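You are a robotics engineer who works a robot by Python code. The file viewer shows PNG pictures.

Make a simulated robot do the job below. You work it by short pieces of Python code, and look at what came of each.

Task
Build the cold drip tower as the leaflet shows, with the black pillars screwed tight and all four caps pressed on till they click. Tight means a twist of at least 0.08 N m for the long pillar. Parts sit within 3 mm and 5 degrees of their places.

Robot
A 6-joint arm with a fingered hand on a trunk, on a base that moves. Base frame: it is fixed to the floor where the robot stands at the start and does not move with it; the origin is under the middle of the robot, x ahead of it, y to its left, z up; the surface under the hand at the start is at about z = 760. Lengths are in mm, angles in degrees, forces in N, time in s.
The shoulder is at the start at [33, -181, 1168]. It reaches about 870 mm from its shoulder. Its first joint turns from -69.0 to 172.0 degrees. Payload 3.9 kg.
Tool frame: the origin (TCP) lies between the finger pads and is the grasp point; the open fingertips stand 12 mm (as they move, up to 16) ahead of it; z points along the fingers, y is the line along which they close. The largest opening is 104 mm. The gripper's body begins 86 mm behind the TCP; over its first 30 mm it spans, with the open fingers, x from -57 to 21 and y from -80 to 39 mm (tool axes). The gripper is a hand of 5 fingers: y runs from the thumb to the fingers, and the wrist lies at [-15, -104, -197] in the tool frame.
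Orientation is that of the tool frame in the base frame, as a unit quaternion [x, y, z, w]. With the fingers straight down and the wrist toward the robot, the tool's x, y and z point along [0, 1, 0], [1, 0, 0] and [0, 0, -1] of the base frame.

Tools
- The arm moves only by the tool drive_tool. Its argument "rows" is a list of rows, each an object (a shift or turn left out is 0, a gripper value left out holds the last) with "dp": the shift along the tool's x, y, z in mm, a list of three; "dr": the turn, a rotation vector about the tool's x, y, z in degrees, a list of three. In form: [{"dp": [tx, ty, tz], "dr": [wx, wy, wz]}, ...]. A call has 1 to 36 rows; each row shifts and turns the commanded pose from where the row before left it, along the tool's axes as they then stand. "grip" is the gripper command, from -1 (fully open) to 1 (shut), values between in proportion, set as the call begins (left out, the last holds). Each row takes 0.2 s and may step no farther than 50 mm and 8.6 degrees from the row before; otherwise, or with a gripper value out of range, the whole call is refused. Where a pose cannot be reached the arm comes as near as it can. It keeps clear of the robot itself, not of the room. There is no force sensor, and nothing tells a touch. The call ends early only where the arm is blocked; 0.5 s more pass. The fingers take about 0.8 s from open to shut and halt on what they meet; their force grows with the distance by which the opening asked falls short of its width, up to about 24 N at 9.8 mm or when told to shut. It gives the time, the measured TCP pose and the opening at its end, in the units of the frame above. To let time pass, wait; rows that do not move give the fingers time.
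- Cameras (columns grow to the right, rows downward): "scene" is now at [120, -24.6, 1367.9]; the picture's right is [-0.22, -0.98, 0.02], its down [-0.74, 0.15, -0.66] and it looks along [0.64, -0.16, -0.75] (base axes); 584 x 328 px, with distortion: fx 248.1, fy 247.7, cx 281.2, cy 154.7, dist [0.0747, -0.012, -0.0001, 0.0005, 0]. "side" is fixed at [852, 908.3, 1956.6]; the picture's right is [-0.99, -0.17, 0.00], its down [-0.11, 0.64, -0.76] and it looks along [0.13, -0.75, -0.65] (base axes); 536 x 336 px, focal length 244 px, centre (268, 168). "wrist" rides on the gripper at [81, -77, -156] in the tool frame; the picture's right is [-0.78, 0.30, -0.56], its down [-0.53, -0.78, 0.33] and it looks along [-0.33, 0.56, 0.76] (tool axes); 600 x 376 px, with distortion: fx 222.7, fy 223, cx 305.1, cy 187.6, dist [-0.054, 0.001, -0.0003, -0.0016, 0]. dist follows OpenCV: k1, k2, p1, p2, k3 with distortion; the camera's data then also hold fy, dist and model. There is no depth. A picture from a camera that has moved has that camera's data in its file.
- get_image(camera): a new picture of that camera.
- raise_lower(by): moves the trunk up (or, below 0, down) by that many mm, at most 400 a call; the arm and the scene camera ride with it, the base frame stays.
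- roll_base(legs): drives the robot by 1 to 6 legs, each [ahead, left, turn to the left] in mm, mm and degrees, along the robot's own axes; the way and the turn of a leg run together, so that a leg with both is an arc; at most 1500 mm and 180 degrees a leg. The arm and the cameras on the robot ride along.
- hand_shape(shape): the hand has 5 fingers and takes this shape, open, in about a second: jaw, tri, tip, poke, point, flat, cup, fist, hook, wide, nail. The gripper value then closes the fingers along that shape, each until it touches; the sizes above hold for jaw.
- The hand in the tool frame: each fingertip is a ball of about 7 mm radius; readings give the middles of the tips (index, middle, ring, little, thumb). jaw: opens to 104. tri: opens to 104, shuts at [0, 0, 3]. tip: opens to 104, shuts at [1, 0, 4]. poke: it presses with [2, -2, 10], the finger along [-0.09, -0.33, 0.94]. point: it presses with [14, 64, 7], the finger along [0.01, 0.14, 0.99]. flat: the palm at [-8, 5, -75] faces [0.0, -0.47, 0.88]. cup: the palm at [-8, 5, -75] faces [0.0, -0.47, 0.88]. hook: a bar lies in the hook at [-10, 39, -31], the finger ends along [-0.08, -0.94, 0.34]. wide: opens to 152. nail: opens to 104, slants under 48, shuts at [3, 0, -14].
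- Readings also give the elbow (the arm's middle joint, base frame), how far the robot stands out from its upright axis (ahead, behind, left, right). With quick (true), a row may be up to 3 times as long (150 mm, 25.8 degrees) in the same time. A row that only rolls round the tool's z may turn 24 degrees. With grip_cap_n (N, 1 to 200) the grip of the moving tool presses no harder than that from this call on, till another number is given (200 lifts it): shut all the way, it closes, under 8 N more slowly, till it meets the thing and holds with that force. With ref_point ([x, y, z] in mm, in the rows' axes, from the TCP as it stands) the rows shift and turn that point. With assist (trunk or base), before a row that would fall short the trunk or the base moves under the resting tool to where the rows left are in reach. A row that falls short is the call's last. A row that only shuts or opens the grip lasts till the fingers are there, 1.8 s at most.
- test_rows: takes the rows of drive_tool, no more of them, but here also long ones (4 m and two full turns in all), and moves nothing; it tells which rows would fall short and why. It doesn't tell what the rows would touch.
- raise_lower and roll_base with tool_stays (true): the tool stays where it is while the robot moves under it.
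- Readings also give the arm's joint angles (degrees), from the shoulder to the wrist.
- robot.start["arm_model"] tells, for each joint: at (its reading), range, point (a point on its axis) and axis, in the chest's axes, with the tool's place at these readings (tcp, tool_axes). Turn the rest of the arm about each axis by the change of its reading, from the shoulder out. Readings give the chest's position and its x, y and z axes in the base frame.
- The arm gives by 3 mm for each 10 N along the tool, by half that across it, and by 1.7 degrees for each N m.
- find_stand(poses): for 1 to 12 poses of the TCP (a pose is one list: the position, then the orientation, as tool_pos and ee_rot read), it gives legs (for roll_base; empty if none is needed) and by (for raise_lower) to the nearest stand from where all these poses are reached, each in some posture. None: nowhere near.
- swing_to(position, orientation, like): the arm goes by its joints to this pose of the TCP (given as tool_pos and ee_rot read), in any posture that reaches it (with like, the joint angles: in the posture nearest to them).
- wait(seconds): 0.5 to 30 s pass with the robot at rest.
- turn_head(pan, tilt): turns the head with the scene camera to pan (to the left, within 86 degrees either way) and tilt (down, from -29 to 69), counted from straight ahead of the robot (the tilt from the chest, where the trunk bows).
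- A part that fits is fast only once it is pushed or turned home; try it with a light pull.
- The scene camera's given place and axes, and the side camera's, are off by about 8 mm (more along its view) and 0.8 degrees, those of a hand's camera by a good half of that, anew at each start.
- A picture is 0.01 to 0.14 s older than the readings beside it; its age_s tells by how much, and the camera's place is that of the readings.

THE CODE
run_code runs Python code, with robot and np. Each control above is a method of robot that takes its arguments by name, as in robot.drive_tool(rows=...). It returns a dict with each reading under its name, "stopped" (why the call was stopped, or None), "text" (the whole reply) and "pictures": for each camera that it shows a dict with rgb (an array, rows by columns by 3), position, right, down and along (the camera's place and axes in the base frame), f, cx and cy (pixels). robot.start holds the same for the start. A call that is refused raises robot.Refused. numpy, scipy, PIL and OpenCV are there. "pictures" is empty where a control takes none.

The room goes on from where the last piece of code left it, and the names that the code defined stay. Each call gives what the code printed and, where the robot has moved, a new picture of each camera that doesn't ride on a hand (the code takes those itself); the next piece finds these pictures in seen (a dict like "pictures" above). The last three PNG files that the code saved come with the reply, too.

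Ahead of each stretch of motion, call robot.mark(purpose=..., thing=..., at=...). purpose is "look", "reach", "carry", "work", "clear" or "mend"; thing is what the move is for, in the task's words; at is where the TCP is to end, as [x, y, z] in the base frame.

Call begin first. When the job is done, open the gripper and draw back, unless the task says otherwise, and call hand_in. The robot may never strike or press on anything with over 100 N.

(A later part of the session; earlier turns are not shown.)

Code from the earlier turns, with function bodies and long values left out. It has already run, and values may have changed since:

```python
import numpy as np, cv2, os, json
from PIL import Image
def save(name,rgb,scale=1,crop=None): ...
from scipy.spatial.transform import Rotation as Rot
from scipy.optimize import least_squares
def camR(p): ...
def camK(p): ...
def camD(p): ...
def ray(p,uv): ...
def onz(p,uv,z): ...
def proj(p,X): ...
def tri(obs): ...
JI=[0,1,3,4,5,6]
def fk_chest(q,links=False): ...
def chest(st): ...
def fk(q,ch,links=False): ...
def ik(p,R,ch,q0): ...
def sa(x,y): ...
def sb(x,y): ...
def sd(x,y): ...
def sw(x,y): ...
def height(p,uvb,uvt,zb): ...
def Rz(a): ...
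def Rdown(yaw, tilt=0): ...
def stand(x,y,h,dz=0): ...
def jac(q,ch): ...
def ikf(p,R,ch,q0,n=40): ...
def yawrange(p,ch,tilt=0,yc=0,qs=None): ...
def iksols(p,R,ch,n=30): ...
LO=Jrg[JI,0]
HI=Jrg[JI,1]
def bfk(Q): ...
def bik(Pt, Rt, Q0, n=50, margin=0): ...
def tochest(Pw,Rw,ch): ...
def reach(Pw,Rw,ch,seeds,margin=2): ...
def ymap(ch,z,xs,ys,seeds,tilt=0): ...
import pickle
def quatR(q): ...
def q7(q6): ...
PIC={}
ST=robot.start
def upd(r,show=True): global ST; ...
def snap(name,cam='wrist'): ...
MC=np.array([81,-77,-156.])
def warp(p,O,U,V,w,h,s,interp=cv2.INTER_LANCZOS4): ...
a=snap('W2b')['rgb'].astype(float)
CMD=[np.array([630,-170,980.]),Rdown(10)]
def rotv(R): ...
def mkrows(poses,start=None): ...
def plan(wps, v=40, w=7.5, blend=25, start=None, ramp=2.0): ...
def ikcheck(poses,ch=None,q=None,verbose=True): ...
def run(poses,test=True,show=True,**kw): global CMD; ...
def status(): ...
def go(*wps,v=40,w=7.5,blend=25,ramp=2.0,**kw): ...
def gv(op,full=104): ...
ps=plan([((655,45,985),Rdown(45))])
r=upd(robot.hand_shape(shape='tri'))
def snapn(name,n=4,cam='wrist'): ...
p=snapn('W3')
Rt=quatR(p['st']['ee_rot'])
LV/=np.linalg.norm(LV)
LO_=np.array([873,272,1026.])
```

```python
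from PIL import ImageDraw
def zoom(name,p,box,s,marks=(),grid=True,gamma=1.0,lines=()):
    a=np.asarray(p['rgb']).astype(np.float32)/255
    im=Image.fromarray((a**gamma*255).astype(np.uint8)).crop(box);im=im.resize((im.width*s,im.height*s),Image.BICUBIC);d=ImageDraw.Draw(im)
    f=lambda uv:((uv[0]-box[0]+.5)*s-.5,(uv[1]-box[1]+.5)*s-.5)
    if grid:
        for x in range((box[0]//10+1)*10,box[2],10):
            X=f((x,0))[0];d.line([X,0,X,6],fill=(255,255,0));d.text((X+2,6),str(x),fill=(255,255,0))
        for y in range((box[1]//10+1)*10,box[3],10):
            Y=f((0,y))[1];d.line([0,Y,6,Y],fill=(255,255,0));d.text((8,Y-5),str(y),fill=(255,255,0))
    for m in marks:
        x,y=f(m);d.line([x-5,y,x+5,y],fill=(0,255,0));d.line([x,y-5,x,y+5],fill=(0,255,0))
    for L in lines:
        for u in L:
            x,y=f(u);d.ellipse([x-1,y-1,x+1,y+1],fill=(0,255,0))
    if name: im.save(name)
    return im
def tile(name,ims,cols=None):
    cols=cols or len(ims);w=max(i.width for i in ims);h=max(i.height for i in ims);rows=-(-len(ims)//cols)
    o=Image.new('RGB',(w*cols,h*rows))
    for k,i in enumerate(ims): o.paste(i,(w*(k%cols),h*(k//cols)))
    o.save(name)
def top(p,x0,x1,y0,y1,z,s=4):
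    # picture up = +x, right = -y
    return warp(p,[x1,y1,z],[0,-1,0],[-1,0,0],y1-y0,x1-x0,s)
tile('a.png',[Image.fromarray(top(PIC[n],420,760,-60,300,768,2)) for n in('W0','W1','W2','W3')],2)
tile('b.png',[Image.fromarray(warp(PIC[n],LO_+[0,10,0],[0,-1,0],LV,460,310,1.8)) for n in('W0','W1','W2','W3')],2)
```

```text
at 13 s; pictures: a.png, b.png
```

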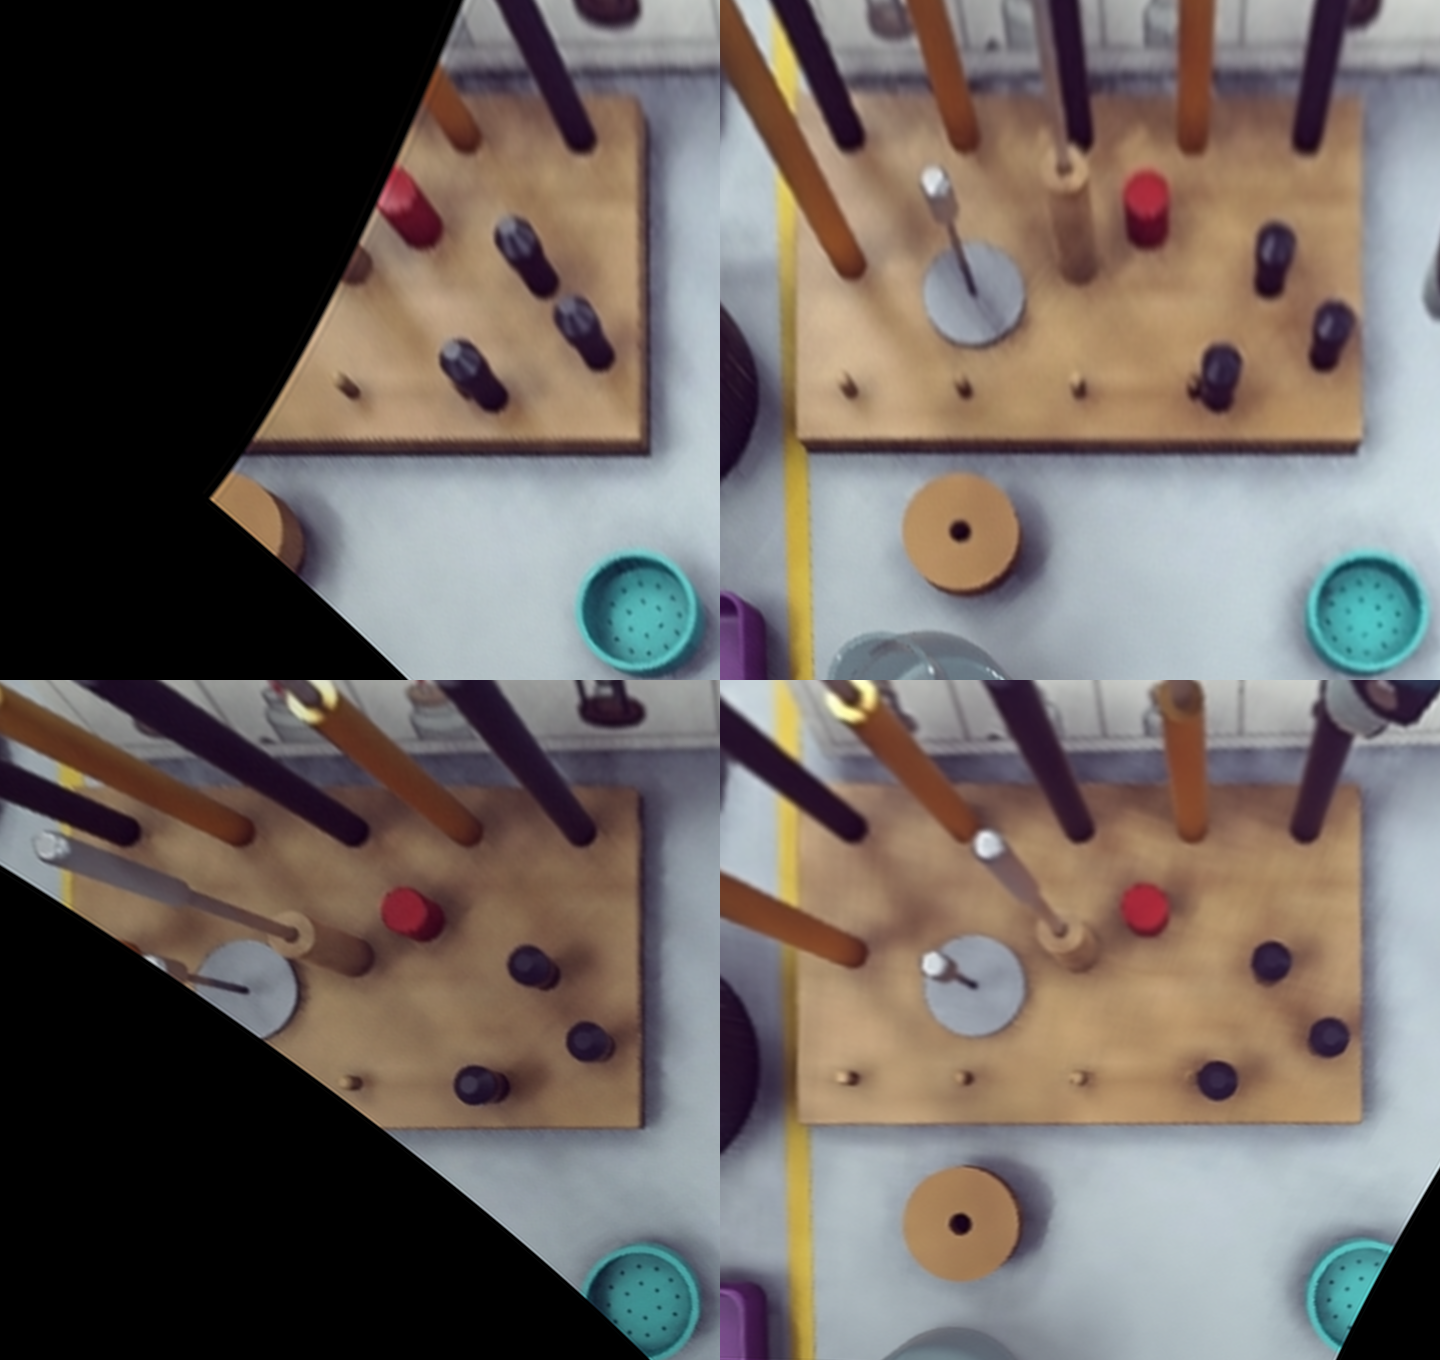

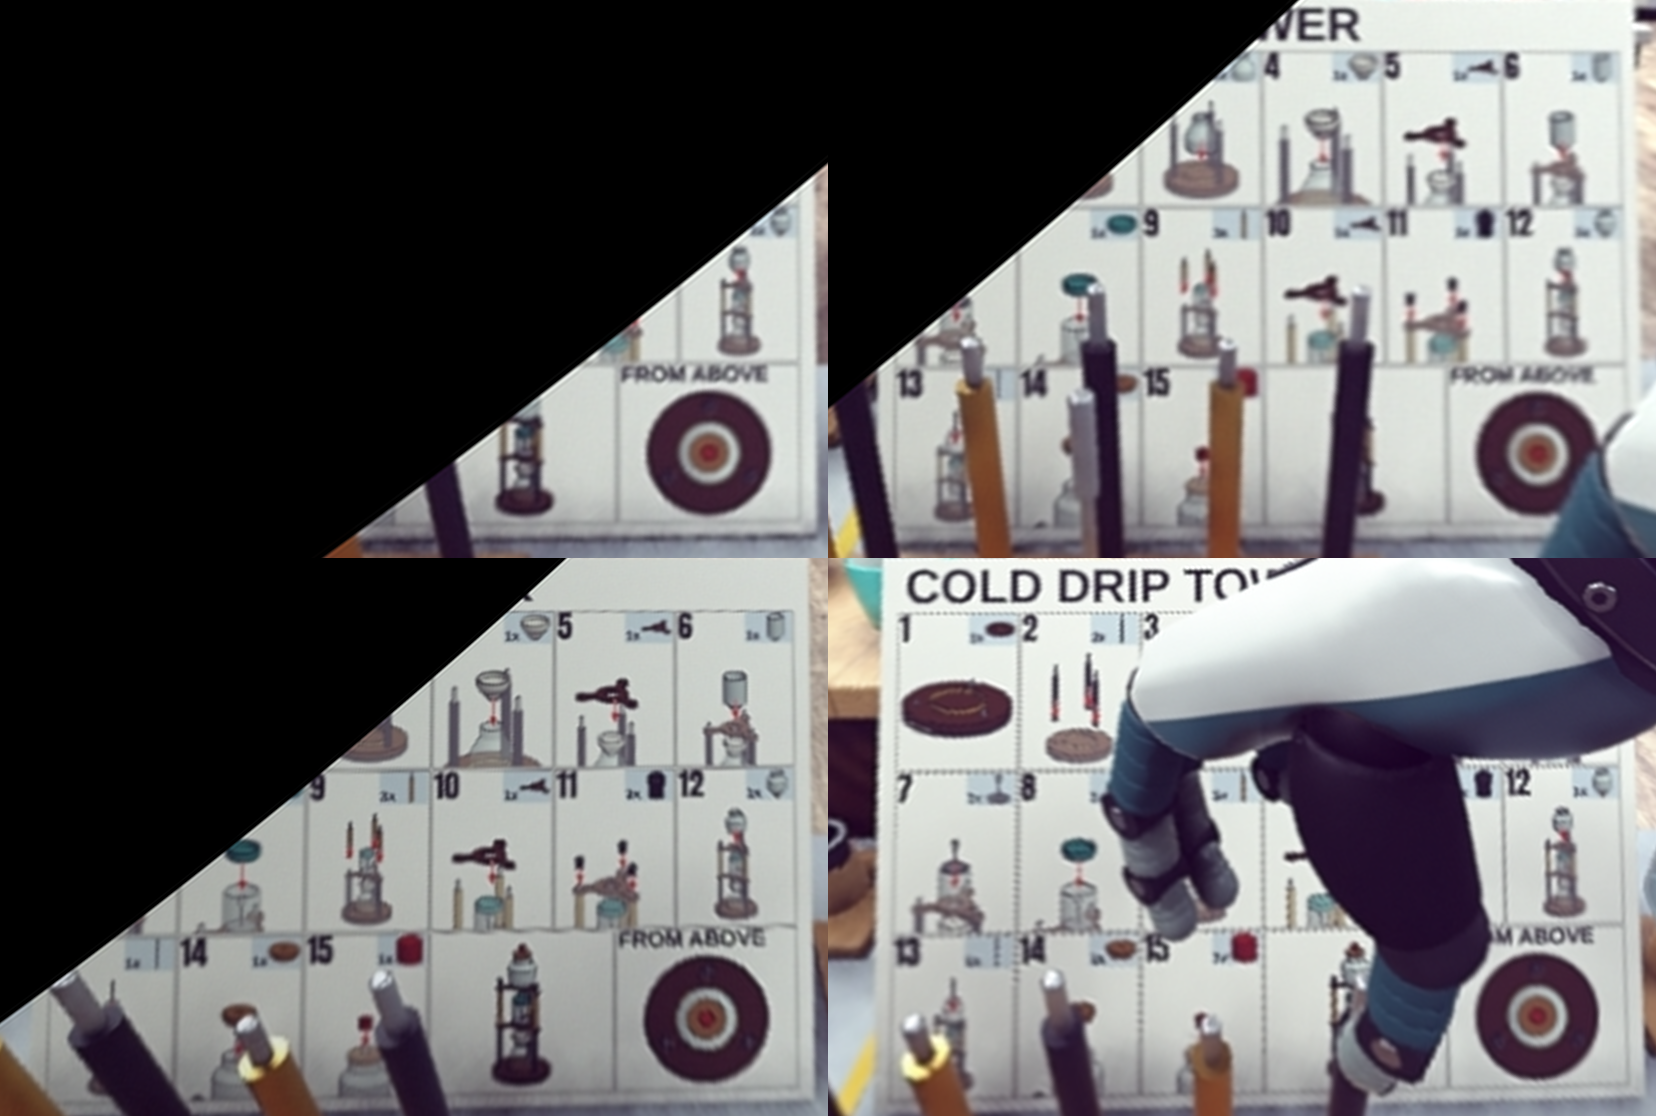

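```python
from scipy.sparse import lil_matrix
def gray(a): return cv2.cvtColor(np.ascontiguousarray(a),cv2.COLOR_RGB2GRAY).astype(np.float32)
# nominal mount (rotation from the pictures so far)
MRn=np.mean([quatR(PIC[n]['st']['ee_rot']).T@camR(PIC[n]) for n in('W0','W1','W2','W3')],0);U,_,Vt=np.linalg.svd(MRn);MRn=U@Vt
HE=np.zeros(6)   # correction: shift in camera axes, rotation in camera axes (deg)
REF={}           # per-picture pose correction
def mkcam(p,pos,R):
    q=dict(p);q['position']=pos;q['right'],q['down'],q['along']=R.T;return q
def campose(p,he,d):
    R=camR(p);pos=np.array(p['position'],float)
    pos=pos+R@he[:3];R=R@Rot.from_rotvec(np.radians(he[3:])).as_matrix()
    return pos+d[:3],Rot.from_rotvec(np.radians(d[3:])).as_matrix()@R
HS=np.zeros(6)
def C(n):
    p=PIC[n];return mkcam(p,*campose(p,HE if p['cam']=='wrist' else HS if p['cam']=='scene' else np.zeros(6),REF.get(n,np.zeros(6))))
HANDPOLY=np.array([(298,185),(330,155),(372,146),(395,148),(530,240),(600,240),(600,376),(445,376),(392,280),(330,310),(268,325),(268,262),(300,225)],np.int32)
def inhand(uv): return cv2.pointPolygonTest(HANDPOLY,(float(uv[0]),float(uv[1])),True)>-3
LM=[]  # dict X,U,V,h,ref,obs
def patch(c,L,X,h,s=2): 
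    return gray(warp(c,X-h*L['U']-h*L['V'],L['U'],L['V'],2*h+1/s,2*h+1/s,s,cv2.INTER_CUBIC))
def visible(c,X,L):
    h=L['h'];cs=np.array([X+a*h*L['U']+b*h*L['V'] for a in(-1,0,1) for b in(-1,0,1)])
    Xc=(cs-c['position'])@camR(c)
    if (Xc[:,2]<50).any() or (np.linalg.norm(Xc[:,:2],axis=1)/Xc[:,2]>2).any(): return False
    uv=proj(c,cs);H,W=c['rgb'].shape[:2]
    if (uv<1).any() or (uv[:,0]>W-2).any() or (uv[:,1]>H-2).any(): return False
    if c['cam']=='wrist' and any(inhand(u) for u in uv): return False
    return True
def matchlm(L,n,sr=6,thr=.8):
    c=C(n);cr=C(L['ref']);s=L.get('s',2)
    if not visible(c,L['X'],L): return None
    nrm=np.cross(L['U'],L['V']);d=ray(cr,L['obs'][L['ref']]);Xr=cr['position']+d*((L['X']-cr['position'])@nrm)/(d@nrm)
    a=patch(cr,L,Xr,L['h'],s);b=patch(c,L,Xr,L['h']+sr/s*2,s)
    a=cv2.GaussianBlur(a,(0,0),1.5);b=cv2.GaussianBlur(b,(0,0),1.5)
    m=cv2.matchTemplate(b,a,cv2.TM_CCOEFF_NORMED);j,i=np.unravel_index(m.argmax(),m.shape)
    if m[j,i]<thr or i in(0,m.shape[1]-1) or j in(0,m.shape[0]-1): return None
    Hh=np.array([[m[j,i-1]-2*m[j,i]+m[j,i+1],(m[j+1,i+1]+m[j-1,i-1]-m[j+1,i-1]-m[j-1,i+1])/4],[0,m[j-1,i]-2*m[j,i]+m[j+1,i]]]);Hh[1,0]=Hh[0,1]
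    ev=np.linalg.eigvalsh(-Hh)
    if ev[0]<0.15*ev[1] or ev[0]<1e-3: return None
    o=-np.linalg.solve(Hh,[(m[j,i+1]-m[j,i-1])/2,(m[j+1,i]-m[j-1,i])/2])
    du=(i+o[0]-(m.shape[1]-1)/2)/s;dv=(j+o[1]-(m.shape[0]-1)/2)/s
    return proj(c,Xr+du*L['U']+dv*L['V'])
def addlm(X,U,V,h,refs,tag,s=2,minstd=10):
    L={'X':np.array(X,float),'U':np.array(U,float),'V':np.array(V,float),'h':h,'tag':tag,'s':s}
    for n in refs:
        c=C(n)
        if visible(c,L['X'],L):
            if patch(c,L,L['X'],h,s).std()<minstd: return
            L['ref']=n;L['obs']={n:proj(c,L['X'])};LM.append(L);return L
def matchall(names,sr=6,thr=.85):
    for L in LM:
        for n in names:
            if n==L['ref']: continue
            u=matchlm(L,n,sr,thr)
            if u is not None: L['obs'][n]=u
            else: L['obs'].pop(n,None)
def fproj(p,pos,R,X):
    Xc=(X-pos)@R;n=Xc[:,:2]/Xc[:,2:];k=camD(p);r2=(n**2).sum(1);f=1+k[0]*r2+k[1]*r2**2
    x=n[:,0]*f+2*k[2]*n[:,0]*n[:,1]+k[3]*(r2+2*n[:,0]**2);y=n[:,1]*f+k[2]*(r2+2*n[:,1]**2)+2*k[3]*n[:,0]*n[:,1]
    return np.c_[x*p['f']+p['cx'],y*p.get('fy',p['f'])+p['cy']]
def BA(names,sp=.6,sa=.1,px=.25,verbose=True):
    global HE,HS
    Ls=[L for L in LM if sum(n in L['obs'] for n in names)>=2]
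    idx={n:np.array([i for i,L in enumerate(Ls) if n in L['obs']],int) for n in names}
    uv={n:np.array([Ls[i]['obs'][n] for i in idx[n]]).reshape(-1,2) for n in names}
    nn=len(names);o=12+6*nn
    x0=np.r_[HE,HS,np.concatenate([REF.get(n,np.zeros(6)) for n in names]),np.concatenate([L['X'] for L in Ls])]
    def f(x,raw=False):
        X=x[o:].reshape(-1,3);r=[];rr={}
        for k,n in enumerate(names):
            p=PIC[n];pos,R=campose(p,x[:6] if p['cam']=='wrist' else x[6:12],x[12+6*k:18+6*k])
            e=fproj(p,pos,R,X[idx[n]])-uv[n];rr[n]=e;e=e/px;en=np.linalg.norm(e,axis=1,keepdims=True)+1e-9
            r.append((e*np.sqrt(4*np.log1p(en**2/4))/en).ravel())
        if raw: return rr
        r.append(x[:12]/np.array([4,4,5,.5,.5,.5,8,8,10,.8,.8,.8]));r.append(x[12:o]/np.tile([sp]*3+[sa]*3,nn))
        return np.concatenate(r)
    m=sum(2*len(idx[n]) for n in names)+o;Sp=lil_matrix((m,len(x0)),dtype=int);r0=0
    for k,n in enumerate(names):
        for i in idx[n]:
            Sp[r0:r0+2,(0 if PIC[n]['cam']=='wrist' else 6)+np.arange(6)]=1;Sp[r0:r0+2,12+6*k:18+6*k]=1;Sp[r0:r0+2,o+3*i:o+3*i+3]=1;r0+=2
    for i in range(o): Sp[r0+i,i]=1
    from scipy.optimize._numdiff import approx_derivative,group_columns
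    from scipy.sparse.linalg import spsolve
    from scipy.sparse import identity
    Sp=Sp.tocsr();g=group_columns(Sp);x=x0.copy();lam=1e-3;c0=(f(x)**2).sum()
    for it in range(40):
        J=approx_derivative(f,x,method='2-point',abs_step=1e-4,sparsity=(Sp,g));r=f(x);H=(J.T@J).tocsc()
        for tr in range(8):
            dx=spsolve(H+lam*identity(len(x),format='csc'),-J.T@r);c1=(f(x+dx)**2).sum()
            if c1<c0: lam=max(lam/5,1e-6);break
            lam*=10
        else: break
        x=x+dx;done=c0-c1<1e-2;c0=c1
        if done: break
    HE=x[:6].copy();HS=x[6:12].copy()
    for k,n in enumerate(names): REF[n]=x[12+6*k:18+6*k].copy()
    for L,X in zip(Ls,x[o:].reshape(-1,3)): L['X']=X.copy();L['ok']=True
    if verbose:
        rr=f(x,True);from scipy.sparse.linalg import splu
        lu=splu(H+1e-8*identity(len(x),format='csc'));E=np.zeros((len(x),12));E[:12]=np.eye(12);cov=lu.solve(E)[:12]
        print('HE',HE,'sd',np.sqrt(np.diag(cov))[:6],'HS',HS,'sd',np.sqrt(np.diag(cov))[6:],'nLM',len(Ls))
        for n in names[-12:]: print(n,len(idx[n]),'med px',np.round(np.median(np.linalg.norm(rr[n],axis=1)),2) if len(idx[n]) else None,REF[n])
LM.clear()
for u in np.arange(20,430,22):
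    for v in np.arange(15,285,22):
        addlm(LO_+np.array([0,-u,0])+v*LV,[0,-1,0],LV,13,['W3','W2','W1'] if u<200 else ['W2','W1','W3'],'leaf',minstd=14)
ex,ey=[0,-1,0],[-1,0,0]
for X,h in [((457,-20,762),13),((494,180,779),12),((566,236,770),8),((566,178,770),8),((566,120,770),8),((545,261,768),10),((714,-21,768),10),((545,-21,768),10)]:
    addlm(X,ex,ey,h,['W3','W2','W1'],'tab',minstd=3)
WN=['W0','W1','W2','W3']
matchall(WN);print(len(LM),sum(len(L['obs'])>1 for L in LM))
BA(WN)
matchall(WN,4);BA(WN)
for L in LM:
    if L['tag']=='tab': print(L['X'],list(L['obs']))
```

```text
202 85
HE [-1.48 -3.07  0.11 -0.38  0.02 -0.09] sd [2.8  2.1  3.75 0.16 0.19 0.16] HS [0. 0. 0. 0. 0. 0.] sd [ 8.   8.  10.   0.8  0.8  0.8] nLM 85
W0 12 med px 0.04 [ 0.13  0.47 -0.19  0.04  0.02  0.12]
W1 77 med px 0.04 [-0.29 -0.18 -0.13 -0.04  0.03  0.  ]
W2 75 med px 0.02 [ 0.34 -0.42  0.02 -0.06 -0.07 -0.06]
W3 22 med px 0.08 [-0.18  0.12  0.3   0.03  0.05 -0.07]
HE [-1.6  -3.01 -0.05 -0.36  0.05 -0.11] sd [2.81 2.11 3.74 0.16 0.18 0.16] HS [0. 0. 0. 0. 0. 0.] sd [ 8.   8.  10.   0.8  0.8  0.8] nLM 89
W0 15 med px 0.04 [ 0.14  0.45 -0.22  0.03  0.02  0.13]
W1 76 med px 0.03 [-0.28 -0.15 -0.16 -0.04  0.04 -0.  ]
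W2 80 med px 0.02 [ 0.3  -0.41  0.1  -0.05 -0.07 -0.06]
W3 24 med px 0.05 [-0.17  0.12  0.27  0.04  0.04 -0.07]
[458.89 -20.22 767.72] ['W2', 'W0', 'W1']
[492.8  181.53 778.1 ] ['W3', 'W1']
[564.9  235.92 773.63] ['W3', 'W1']
[564.74 178.87 772.87] ['W3', 'W1']
[564.62 122.72 772.77] ['W3', 'W1']
[544.1  257.95 774.68] ['W3', 'W1']
[714. -21. 768.] ['W2']
[542.84 -19.7  767.87] ['W3', 'W2']
at 13 s; pictures: none, as the robot has not moved
```

```python
def toolcam(he=None):
    he=HE if he is None else he
    return MC+MRn@he[:3],MRn@Rot.from_rotvec(np.radians(he[3:])).as_matrix()
def TC(n,he=None): return mkcam(PIC[n],*toolcam(he))
def toolpose(n):
    c=C(n);m,Rm=toolcam();R=camR(c)@Rm.T;return c['position']-R@m,R
def ballsil(c,X,r,n=40):
    d=np.array(X,float)-c['position'];D=np.linalg.norm(d);d/=D;a=np.cross(d,[0.3,0.2,1]);a/=np.linalg.norm(a);b=np.cross(d,a)
    t=np.linspace(0,2*np.pi,n,endpoint=False)[:,None]
    return proj(c,c['position']+d*(D-r*r/D)+r*np.sqrt(1-r*r/D/D)*(a*np.cos(t)+b*np.sin(t)))
ims=[]
for n,box in(('W3',(265,165,345,295)),('W2t',(265,155,345,330)),):
    c=TC(n);ft=PIC[n]['st']['fingertips']
    ims.append(zoom(None,c,box,7,lines=[ballsil(c,ft[i],7) for i in(0,1,4)],gamma=.7))
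tile('a.png',ims)
for n in WN: 
    p,R=toolpose(n);print(n,p,np.array(PIC[n]['st']['tool_pos']),rotv(R@quatR(PIC[n]['st']['ee_rot']).T))
```

```text
W0 [ 379.37 -254.64  938.53] [ 380.6 -255.8  937.5] [0.01 0.1  0.06]
W1 [409.6   -2.11 938.98] [410.7  -2.3 939. ] [ 0.01 -0.05  0.07]
W2 [ 628.6  -171.2   979.06] [ 630.5 -169.5  979.1] [-0.08 -0.15 -0.05]
W3 [653.78  45.05 984.65] [655.1  45.8 984.4] [-0.01  0.12 -0.08]
at 13 s; pictures: a.png
```

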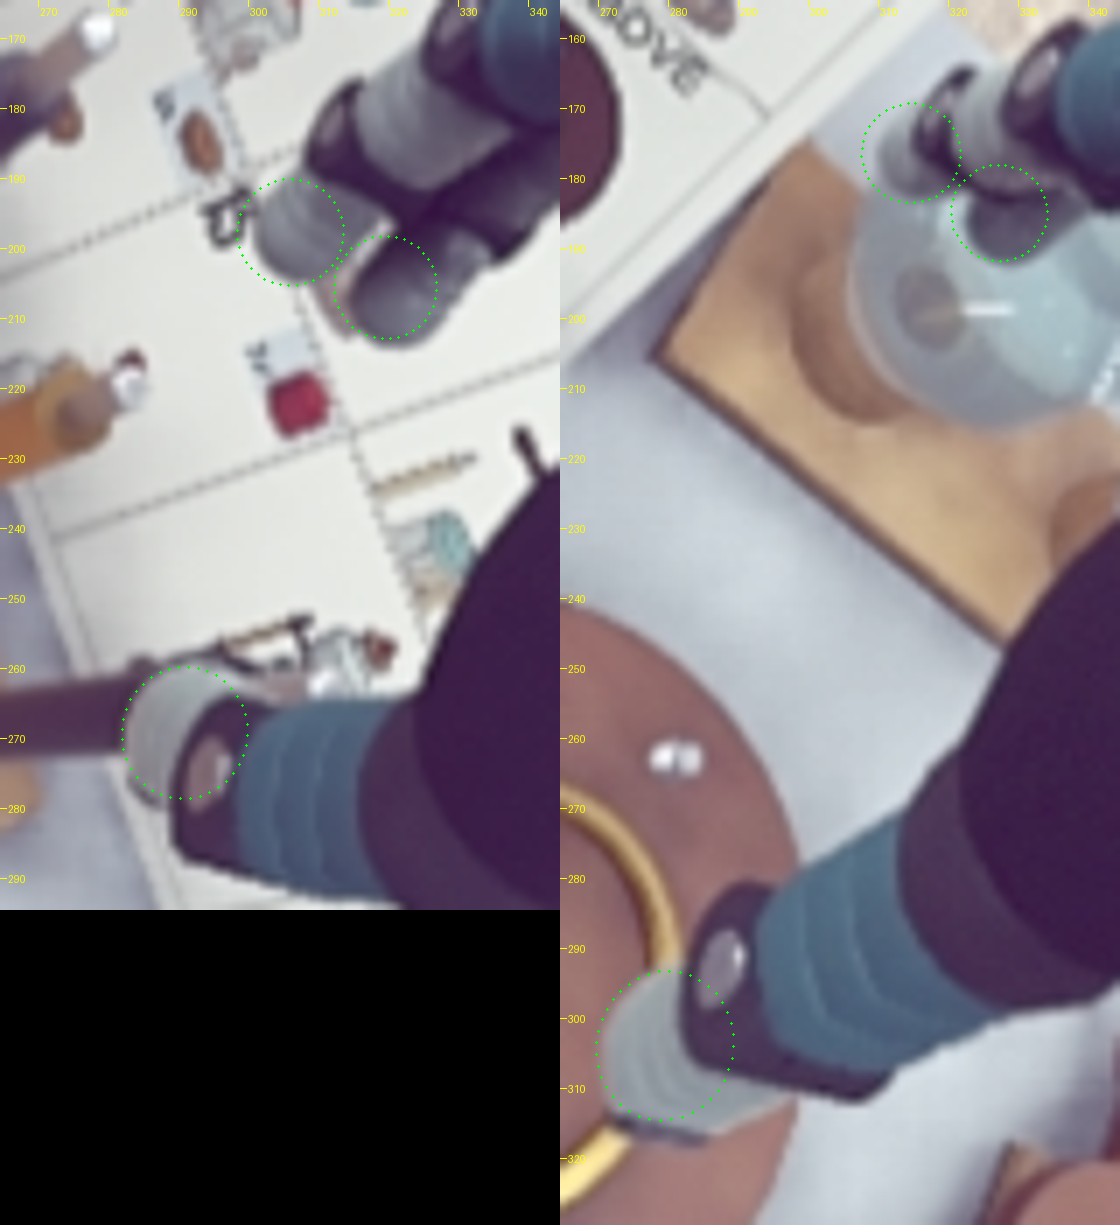

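```python
import inspect
TIPOBS=[('W3',0,(306.5,197.3)),('W3',1,(320,206.5)),('W2t',0,(316.3,176.2)),('W2t',1,(328.8,185.7)),('W2t',4,(281.3,304.3)),('W3',4,(291.6,269.4))]
def tipres(he):
    m,Rm=toolcam(he)
    return np.concatenate([(fproj(PIC[n],m,Rm,np.array([PIC[n]['st']['fingertips'][i]]))[0]-uv)/(1.0 if i<4 else 1.5) for n,i,uv in TIPOBS])
def BA(names,sp=.5,sa=.08,px=.15,verbose=True):
    global HE,HS
    from scipy.optimize._numdiff import approx_derivative,group_columns
    from scipy.sparse.linalg import spsolve,splu
    from scipy.sparse import identity
    Ls=[L for L in LM if sum(n in L['obs'] for n in names)>=2]
    idx={n:np.array([i for i,L in enumerate(Ls) if n in L['obs']],int) for n in names}
    uv={n:np.array([Ls[i]['obs'][n] for i in idx[n]]).reshape(-1,2) for n in names}
    nn=len(names);o=12+6*nn
    x0=np.r_[HE,HS,np.concatenate([REF.get(n,np.zeros(6)) for n in names]),np.concatenate([L['X'] for L in Ls])]
    def f(x,raw=False):
        X=x[o:].reshape(-1,3);r=[];rr={}
        for k,n in enumerate(names):
            p=PIC[n];pos,R=campose(p,x[:6] if p['cam']=='wrist' else x[6:12],x[12+6*k:18+6*k])
            e=fproj(p,pos,R,X[idx[n]])-uv[n];rr[n]=e;e=e/px;en=np.linalg.norm(e,axis=1,keepdims=True)+1e-9
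            r.append((e*np.sqrt(4*np.log1p(en**2/4))/en).ravel())
        if raw: return rr
        r.append(x[:12]/np.array([4,4,5,.5,.5,.5,8,8,10,.8,.8,.8]));r.append(x[12:o]/np.tile([sp]*3+[sa]*3,nn));r.append(tipres(x[:6]))
        return np.concatenate(r)
    m=sum(2*len(idx[n]) for n in names)+o+2*len(TIPOBS);Sp=lil_matrix((m,len(x0)),dtype=int);r0=0
    for k,n in enumerate(names):
        c0=0 if PIC[n]['cam']=='wrist' else 6;N=2*len(idx[n])
        Sp[r0:r0+N,c0:c0+6]=1;Sp[r0:r0+N,12+6*k:18+6*k]=1
        for i in idx[n]: Sp[r0:r0+2,o+3*i:o+3*i+3]=1;r0+=2
    for i in range(o): Sp[r0+i,i]=1
    Sp[r0+o:,:6]=1
    Sp=Sp.tocsr();g=group_columns(Sp);x=x0.copy();lam=1e-3;c0=(f(x)**2).sum()
    for it in range(40):
        J=approx_derivative(f,x,method='2-point',abs_step=1e-4,sparsity=(Sp,g));r=f(x);H=(J.T@J).tocsc()
        for tr in range(8):
            dx=spsolve(H+lam*identity(len(x),format='csc'),-J.T@r);c1=(f(x+dx)**2).sum()
            if c1<c0: lam=max(lam/5,1e-6);break
            lam*=10
        else: break
        x=x+dx;done=c0-c1<1e-2;c0=c1
        if done: break
    HE=x[:6].copy();HS=x[6:12].copy()
    for k,n in enumerate(names): REF[n]=x[12+6*k:18+6*k].copy()
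    for L,X in zip(Ls,x[o:].reshape(-1,3)): L['X']=X.copy();L['ok']=True
    if verbose:
        rr=f(x,True);lu=splu(H+1e-8*identity(len(x),format='csc'));E=np.zeros((len(x),12));E[:12]=np.eye(12);cov=lu.solve(E)[:12]
        print('HE',HE,'sd',np.sqrt(np.diag(cov))[:6],'HS',HS,'nLM',len(Ls))
        for n in names[-int(verbose) if verbose is not True else -12:]: print(n,len(idx[n]),'med px',np.round(np.median(np.linalg.norm(rr[n],axis=1)),2) if len(idx[n]) else None,REF[n])
BA(WN)
from scipy.ndimage import map_coordinates
def cproj(c,X): return fproj(c,np.array(c['position'],float),camR(c),np.atleast_2d(X))
def perp(a):
    a=a/np.linalg.norm(a);u=np.cross(a,[0,1,0] if abs(a[1])<.9 else [1,0,0]);u/=np.linalg.norm(u);return a,u,np.cross(a,u)
def cylpts(c,O,a,r,z0,z1,n=20,r1=None):
    # silhouette points and tangents of a cylinder (or cone) about axis a through O
    a=np.array(a,float)/np.linalg.norm(a);O=np.array(O,float);d=c['position']-O;h=d@a;d=d-h*a;D=np.linalg.norm(d);d/=D;e=np.cross(a,d)
    r1=r if r1 is None else r1;k=(r1-r)/(z1-z0);rc=r+k*(h-z0);cs=np.clip(rc/D,-1,1);sn=np.sqrt(1-cs*cs)
    z=np.linspace(z0,z1,n)[:,None];rr=r+k*(z-z0);out=[];T=[]
    for s in(1,-1):
        u=cs*d+s*sn*e;out.append(O+z*a+rr*u);T.append(np.tile(a+k*u,(n,1)))
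    return np.vstack(out),np.vstack(T)
def circpts(c,O,a,r,z,t0=0,t1=360,n=48):
    # angle 0 faces the camera
    a=np.array(a,float)/np.linalg.norm(a);O=np.array(O,float);d=c['position']-O;d=d-(d@a)*a;d/=np.linalg.norm(d);e=np.cross(a,d)
    t=np.radians(np.linspace(t0,t1,n,endpoint=(t1-t0)<360))[:,None]
    return O+z*a+r*(np.cos(t)*d+np.sin(t)*e),-np.sin(t)*d+np.cos(t)*e
def cat(*L): return np.vstack([l[0] for l in L]),np.vstack([l[1] for l in L])
def findedges(c,X,T,sr,mask=True,minc=5):
    uv=cproj(c,X);t=cproj(c,X+T*.5)-uv;t/=np.linalg.norm(t,axis=1,keepdims=True)+1e-9;nr=np.c_[-t[:,1],t[:,0]]
    s=np.arange(-sr-1,sr+1.01,.25);im=np.asarray(c['rgb']).astype(np.float32);H,W=im.shape[:2];prof=0
    for o in(-1,0,1):
        Pp=uv[:,None]+s[None,:,None]*nr[:,None]+o*t[:,None]
        prof=prof+cv2.remap(im,Pp[...,0].astype(np.float32),Pp[...,1].astype(np.float32),cv2.INTER_CUBIC)/3
    g=np.linalg.norm(prof[:,4:]-prof[:,:-4],axis=2);ss=s[2:-2]
    k=(g*np.exp(-.5*(ss/(sr*1.0))**2)).argmax(1);ar=np.arange(len(k))
    for _ in range(4):
        kk=np.clip(k,1,len(ss)-2);k=kk+np.array([g[ar,kk-1],g[ar,kk],g[ar,kk+1]]).argmax(0)-1
    ok=(k>0)&(k<len(ss)-1);k=np.clip(k,1,len(ss)-2)
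    a,b,d=g[ar,k-1],g[ar,k],g[ar,k+1];off=ss[k]+.25*np.clip(.5*(a-d)/np.minimum(a-2*b+d,-1e-6),-1,1)
    ok&=(b>minc)&(uv[:,0]>2)&(uv[:,0]<W-3)&(uv[:,1]>2)&(uv[:,1]<H-3)
    if mask and c['cam']=='wrist': ok&=~np.array([inhand(u) for u in uv])
    return uv+off[:,None]*nr,nr,ok
def efit(model,x0,cams,sig=None,srs=(3,2,1.5),mask=True,verbose=True,minc=5):
    x0=np.array(x0,float);x=x0.copy();sig=np.full(len(x0),10.) if sig is None else np.array(sig,float)
    for sr in srs:
        E=[findedges(c,*model(x,c),sr,mask,minc) for c in cams]
        def f(x):
            r=[(((cproj(c,model(x,c)[0])-e[0])*e[1]).sum(1))[e[2]]/.3 for c,e in zip(cams,E)]
            r=np.concatenate(r);r=np.sign(r)*np.sqrt(2*np.log1p(r**2/2))
            return np.r_[r,(x-x0)/sig]
        s=least_squares(f,x,x_scale=np.minimum(sig,1));x=s.x
    sd=np.sqrt(np.diag(np.linalg.inv(s.jac.T@s.jac)))
    if verbose: print('fit',x,'sd',sd,'n',[int(e[2].sum()) for e in E],'med',np.round(np.median(np.abs(s.fun[:-len(x)]))*.3,2))
    return x
def showfit(name,model,x,cams,s=6,pad=12,gamma=.8,size=None):
    ims=[]
    for c in cams:
        uv=cproj(c,model(x,c)[0]);H,W=c['rgb'].shape[:2]
        box=(int(np.clip(uv[:,0].min()-pad,0,W-20)),int(np.clip(uv[:,1].min()-pad,0,H-20)),int(np.clip(uv[:,0].max()+pad,20,W)),int(np.clip(uv[:,1].max()+pad,20,H)))
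        ss=s if size is None else max(1,int(size/max(box[2]-box[0],box[3]-box[1])))
        ims.append(zoom(None,c,box,ss,lines=[uv],gamma=gamma))
    tile(name,ims,min(len(ims),3) if len(ims)!=4 else 2)
UP=np.array([0,0,1.])
def mpil(x,c): return cylpts(c,[x[0],x[1],768],[x[3]/100,x[4]/100,1],x[2],12,122,25)
cams=[C(n) for n in WN]
PIL=[]
for y in(7,121,235):
    PIL.append(efit(mpil,[692,y,7,0,0],cams[1:],[10,10,2,1,1],srs=(4,3,2,1.5)))
def mtop(x,c):
    O=[x[0],x[1],0];return cat(cylpts(c,O,UP,x[2],x[3]+8,x[4]-4,6),cylpts(c,O,UP,PIL[0][2],x[3]-20,x[3]-2,6),circpts(c,O,UP,PIL[0][2],x[3],-110,110,12),circpts(c,O,UP,x[2]-.5,x[4],120,240,6))
print(tri([(C('W1'),sw(715,166)),(C('W2'),sw(350,168))]),tri([(C('W1'),sw(697,187)),(C('W2'),sw(343,203))]))
showfit('a.png',mpil,PIL[0],cams[1:],7,25)
```

```text
HE [-2.58 -2.95  0.24 -0.31  0.07 -0.16] sd [0.63 0.57 1.45 0.11 0.14 0.11] HS [0. 0. 0. 0. 0. 0.] nLM 89
W0 15 med px 0.04 [ 0.19  0.46 -0.23  0.03  0.02  0.12]
W1 76 med px 0.03 [-0.38 -0.17 -0.15 -0.04  0.05 -0.02]
W2 80 med px 0.02 [ 0.26 -0.35  0.3  -0.04 -0.05 -0.06]
W3 24 med px 0.04 [-0.07  0.06  0.08  0.04  0.02 -0.04]
fit [683.41   9.47   7.44  -0.48  -0.58] sd [0.2  0.11 0.04 0.29 0.17] n [47, 50, 16] med 0.12
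fit [683.11 121.22   7.51  -0.07  -0.32] sd [0.21 0.19 0.04 0.26 0.23] n [41, 50, 50] med 0.13
fit [692.91 240.32  10.85   0.29   0.31] sd [0.27 0.31 0.07 0.45 0.47] n [35, 14, 43] med 0.17
(array([687.07,  11.34, 926.8 ]), [array([ 0. , -0.3]), array([0.1, 0.5])]) (array([682.73,   8.99, 904.92]), [array([-0. ,  0.1]), array([-0. , -0.1])])
at 13 s; pictures: a.png
```

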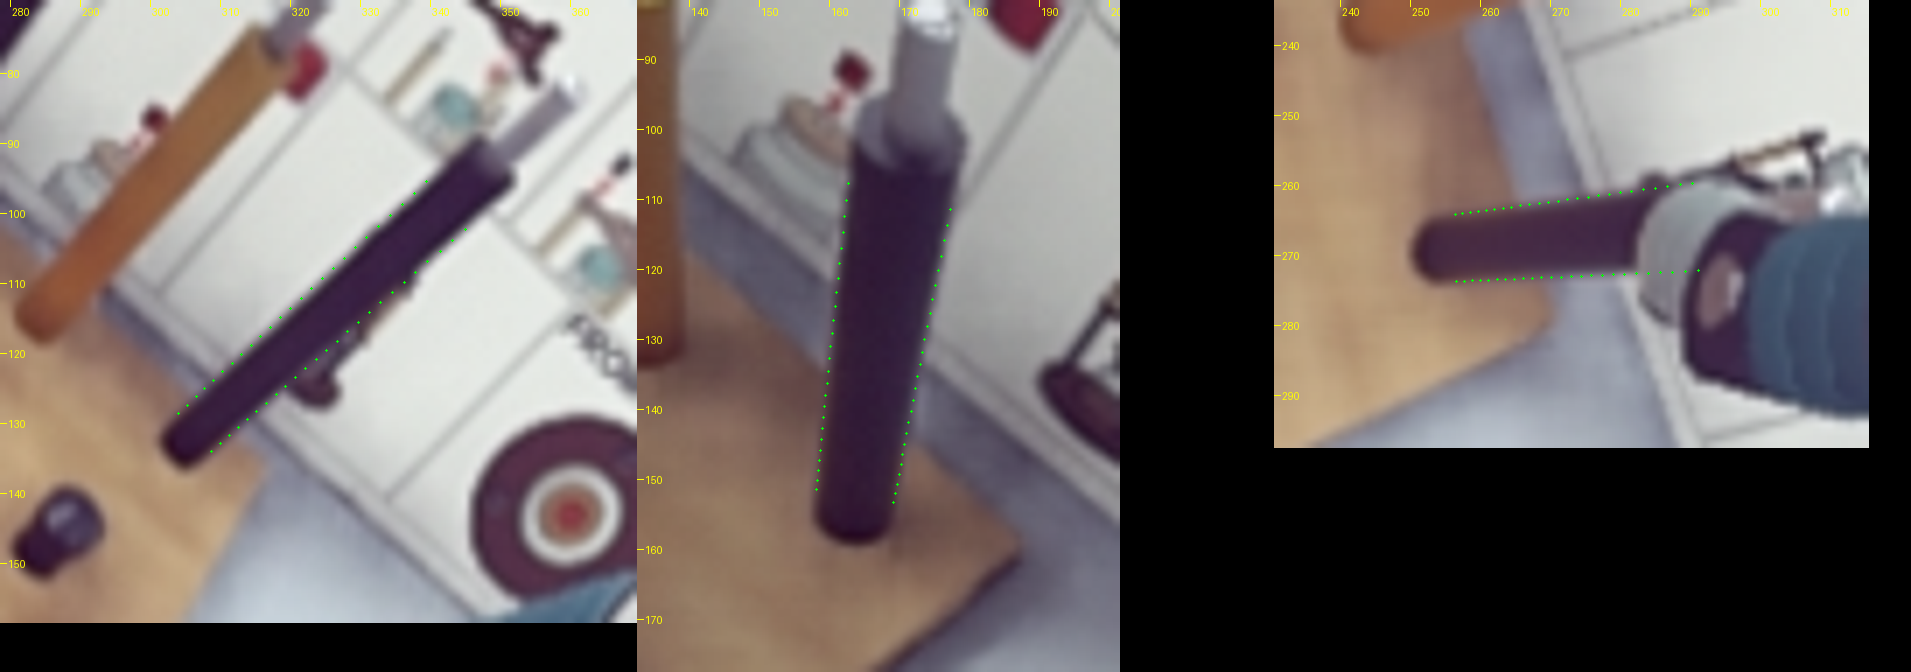

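```python
PIL[2]=efit(mpil,[683,234,7.5,0,0],cams[1:],[10,10,2,1,1],srs=(3,2,1.5))
REF['W2t']=REF['W2'].copy();PIC['W2t'].update({k:PIC['W2'][k] for k in('position','right','down','along')})
def mbase(x,c):
    O=[x[0],x[1],0];return cat(circpts(c,O,UP,x[2],x[3],70,290,50),circpts(c,O,UP,x[2],760,-60,60,20))
for a,b in [((603,240),(563,526)),((506,248),(423,576)),((601,338),(532,685))]: print(tri([(C('W0'),sw(*a)),(C('W2'),sw(*b))]))
BX=efit(mbase,[598,-236,97,778],[C('W0'),C('W2')],srs=(5,3,2,1.5))
showfit('a.png',mbase,BX,[C('W0'),C('W2t')],7,8)
```

```text
fit [682.81 232.86   7.47   0.23  -0.44] sd [0.19 0.23 0.04 0.33 0.36] n [43, 31, 50] med 0.06
(array([ 660.64, -242.76,  788.24]), [array([0.1, 0. ]), array([-0.1, -0. ])])
(array([ 572.05, -170.2 ,  789.89]), [array([0.2, 0.1]), array([-0.3, -0.1])])
(array([ 552.79, -282.18,  789.92]), [array([0.2, 0. ]), array([-0.3, -0.1])])
fit [ 595.14 -232.52   87.78  780.89] sd [0.13 0.12 0.13 0.3 ] n [59, 50] med 0.09
at 13 s; pictures: a.png
```

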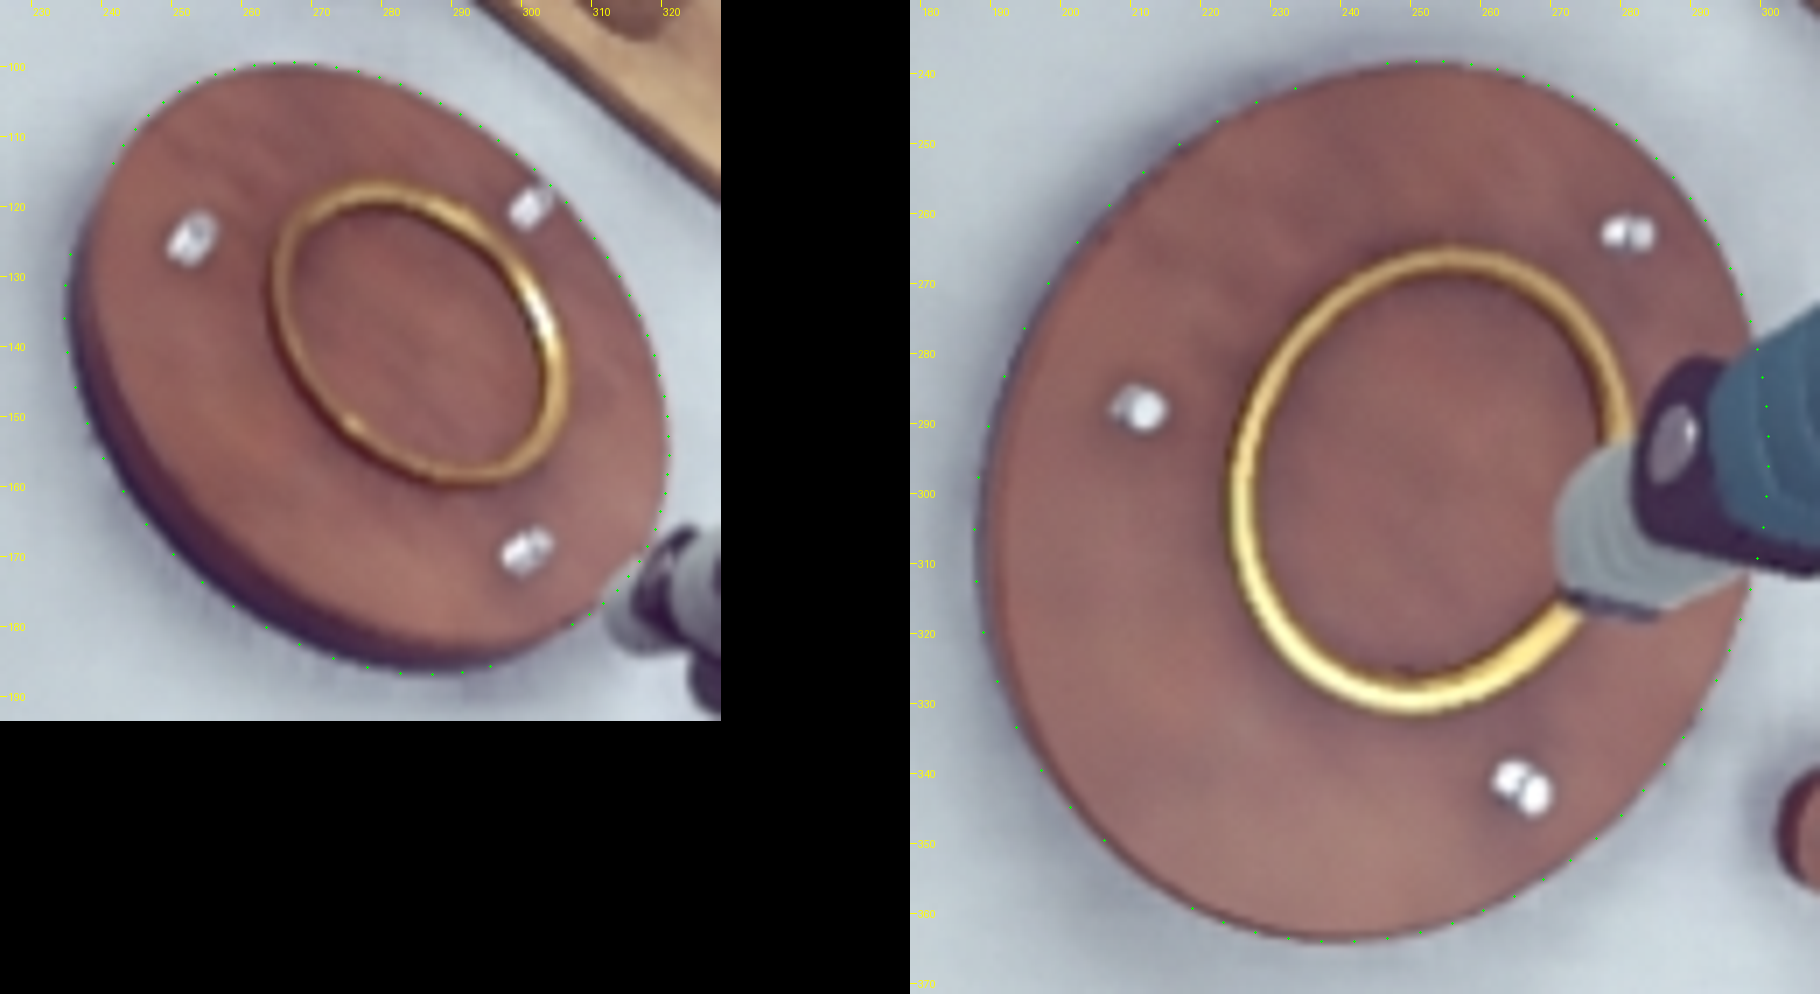

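```python
def locate(n,verbose=True,sp=.5,sa=.08):
    # refine one picture's pose on the known landmarks
    REF[n]=np.zeros(6);p=PIC[n]
    for sr in(6,4):
        Ls=[];uv=[]
        for L in LM:
            if not L.get('ok') or L.get('dead'): continue
            u=matchlm(L,n,sr,.85)
            if u is not None: L['obs'][n]=u;Ls.append(L['X']);uv.append(u)
            else: L['obs'].pop(n,None)
        if len(Ls)<1: break
        X=np.array(Ls);uv=np.array(uv);he=HE if p['cam']=='wrist' else HS
        def f(d):
            e=(fproj(p,*campose(p,he,d),X)-uv)/.25;en=np.linalg.norm(e,axis=1,keepdims=True)+1e-9
            return np.r_[(e*np.sqrt(4*np.log1p(en**2/4))/en).ravel(),d/np.array([sp]*3+[sa]*3)]
        REF[n]=least_squares(f,REF[n]).x
    if verbose:
        msg=f'{n}: {len(Ls)} lm, corr {REF[n]}'
        if len(Ls): msg+=f" med {np.median(np.linalg.norm(cproj(C(n),X)-uv,axis=1)):.2f}"
        if p['cam']=='wrist':
            tp,tR=toolpose(n);msg+=f' tool {tp} vs cmd {tp-CMD[0]} {rotv(tR@CMD[1].T)}'
        print(msg)
def look(n,k=3):
    snapn(n,k);locate(n)
    if n not in WN: WN.append(n)
    return C(n)
R=Rdown(20);g=np.array([683.0,9.0,893.5])-R@np.array([0,1.5,0])
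ps=plan([(g+[0,0,70],R),(g,R)],v=30,blend=15);ikcheck(ps)
robot.mark(purpose='reach',thing='black pillar',at=g.tolist())
run(ps,grip=gv(40))
c=look('W4');BA(WN);c=C('W4')
x=efit(mpil,PIL[0],[C(n) for n in('W1','W2','W3','W4')],[10,10,2,1,1])
tp,tR=toolpose('W4');print('pillar in tool',tR.T@(np.array([x[0]+x[3]*1.22,x[1]+x[4]*1.22,890])-tp),ST['fingertips'])
save('w.png',c['rgb'],2)
ft=ST['fingertips'];zoom('a.png',c,(220,170,360,300),8,lines=[ballsil(TC('W4'),ft[i],7 if i<4 else 8) for i in(0,1,4)]+[cproj(c,mpil(x,c)[0])],gamma=.7);
```

```text
ik worst 0.0 margin 9.5 end [ 49.   9.  80.  18. -89. -14.]
t 14.9 stop None pos [680.7, 6.8, 892.4] err [-0.89 -1.69 -1.1 ] rot err [ 0.38  0.15 -0.05] open 39.4 j [49.3, 9.1, 0.0, 80.2, 18.1, -88.9, -13.8]
W4: 30 lm, corr [-0.16  0.74  0.37  0.05 -0.02 -0.02] med 0.12 tool [679.72   6.55 892.56] vs cmd [-1.87 -1.94 -0.94] [ 0.27  0.33 -0.09]
HE [-2.84 -3.12 -0.13 -0.35  0.14 -0.14] sd [0.6  0.55 1.42 0.1  0.12 0.11] HS [0. 0. 0. 0. 0. 0.] nLM 90
W0 15 med px 0.04 [ 0.11  0.46 -0.18  0.03  0.02  0.12]
W1 76 med px 0.04 [-0.25 -0.26 -0.29 -0.05  0.06 -0.02]
W2 80 med px 0.02 [ 0.2  -0.5   0.35 -0.05 -0.04 -0.06]
W3 25 med px 0.05 [ 0.02 -0.18 -0.05  0.03  0.04 -0.03]
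W4 30 med px 0.03 [-0.09  0.49  0.17  0.03 -0.02 -0.03]
fit [682.96   8.92   7.45  -0.25  -0.33] sd [0.16 0.09 0.04 0.23 0.13] n [47, 50, 16, 36] med 0.1
pillar in tool [1.16 3.47 2.38] [[8.8, 27.2, 4.0], [-9.9, 27.3, 4.4], [-24.5, -6.9, -55.8], [-35.8, -7.8, -62.3], [0.5, -27.7, 3.3]]
at 15 s; pictures: scene, side, w.png, a.png
```

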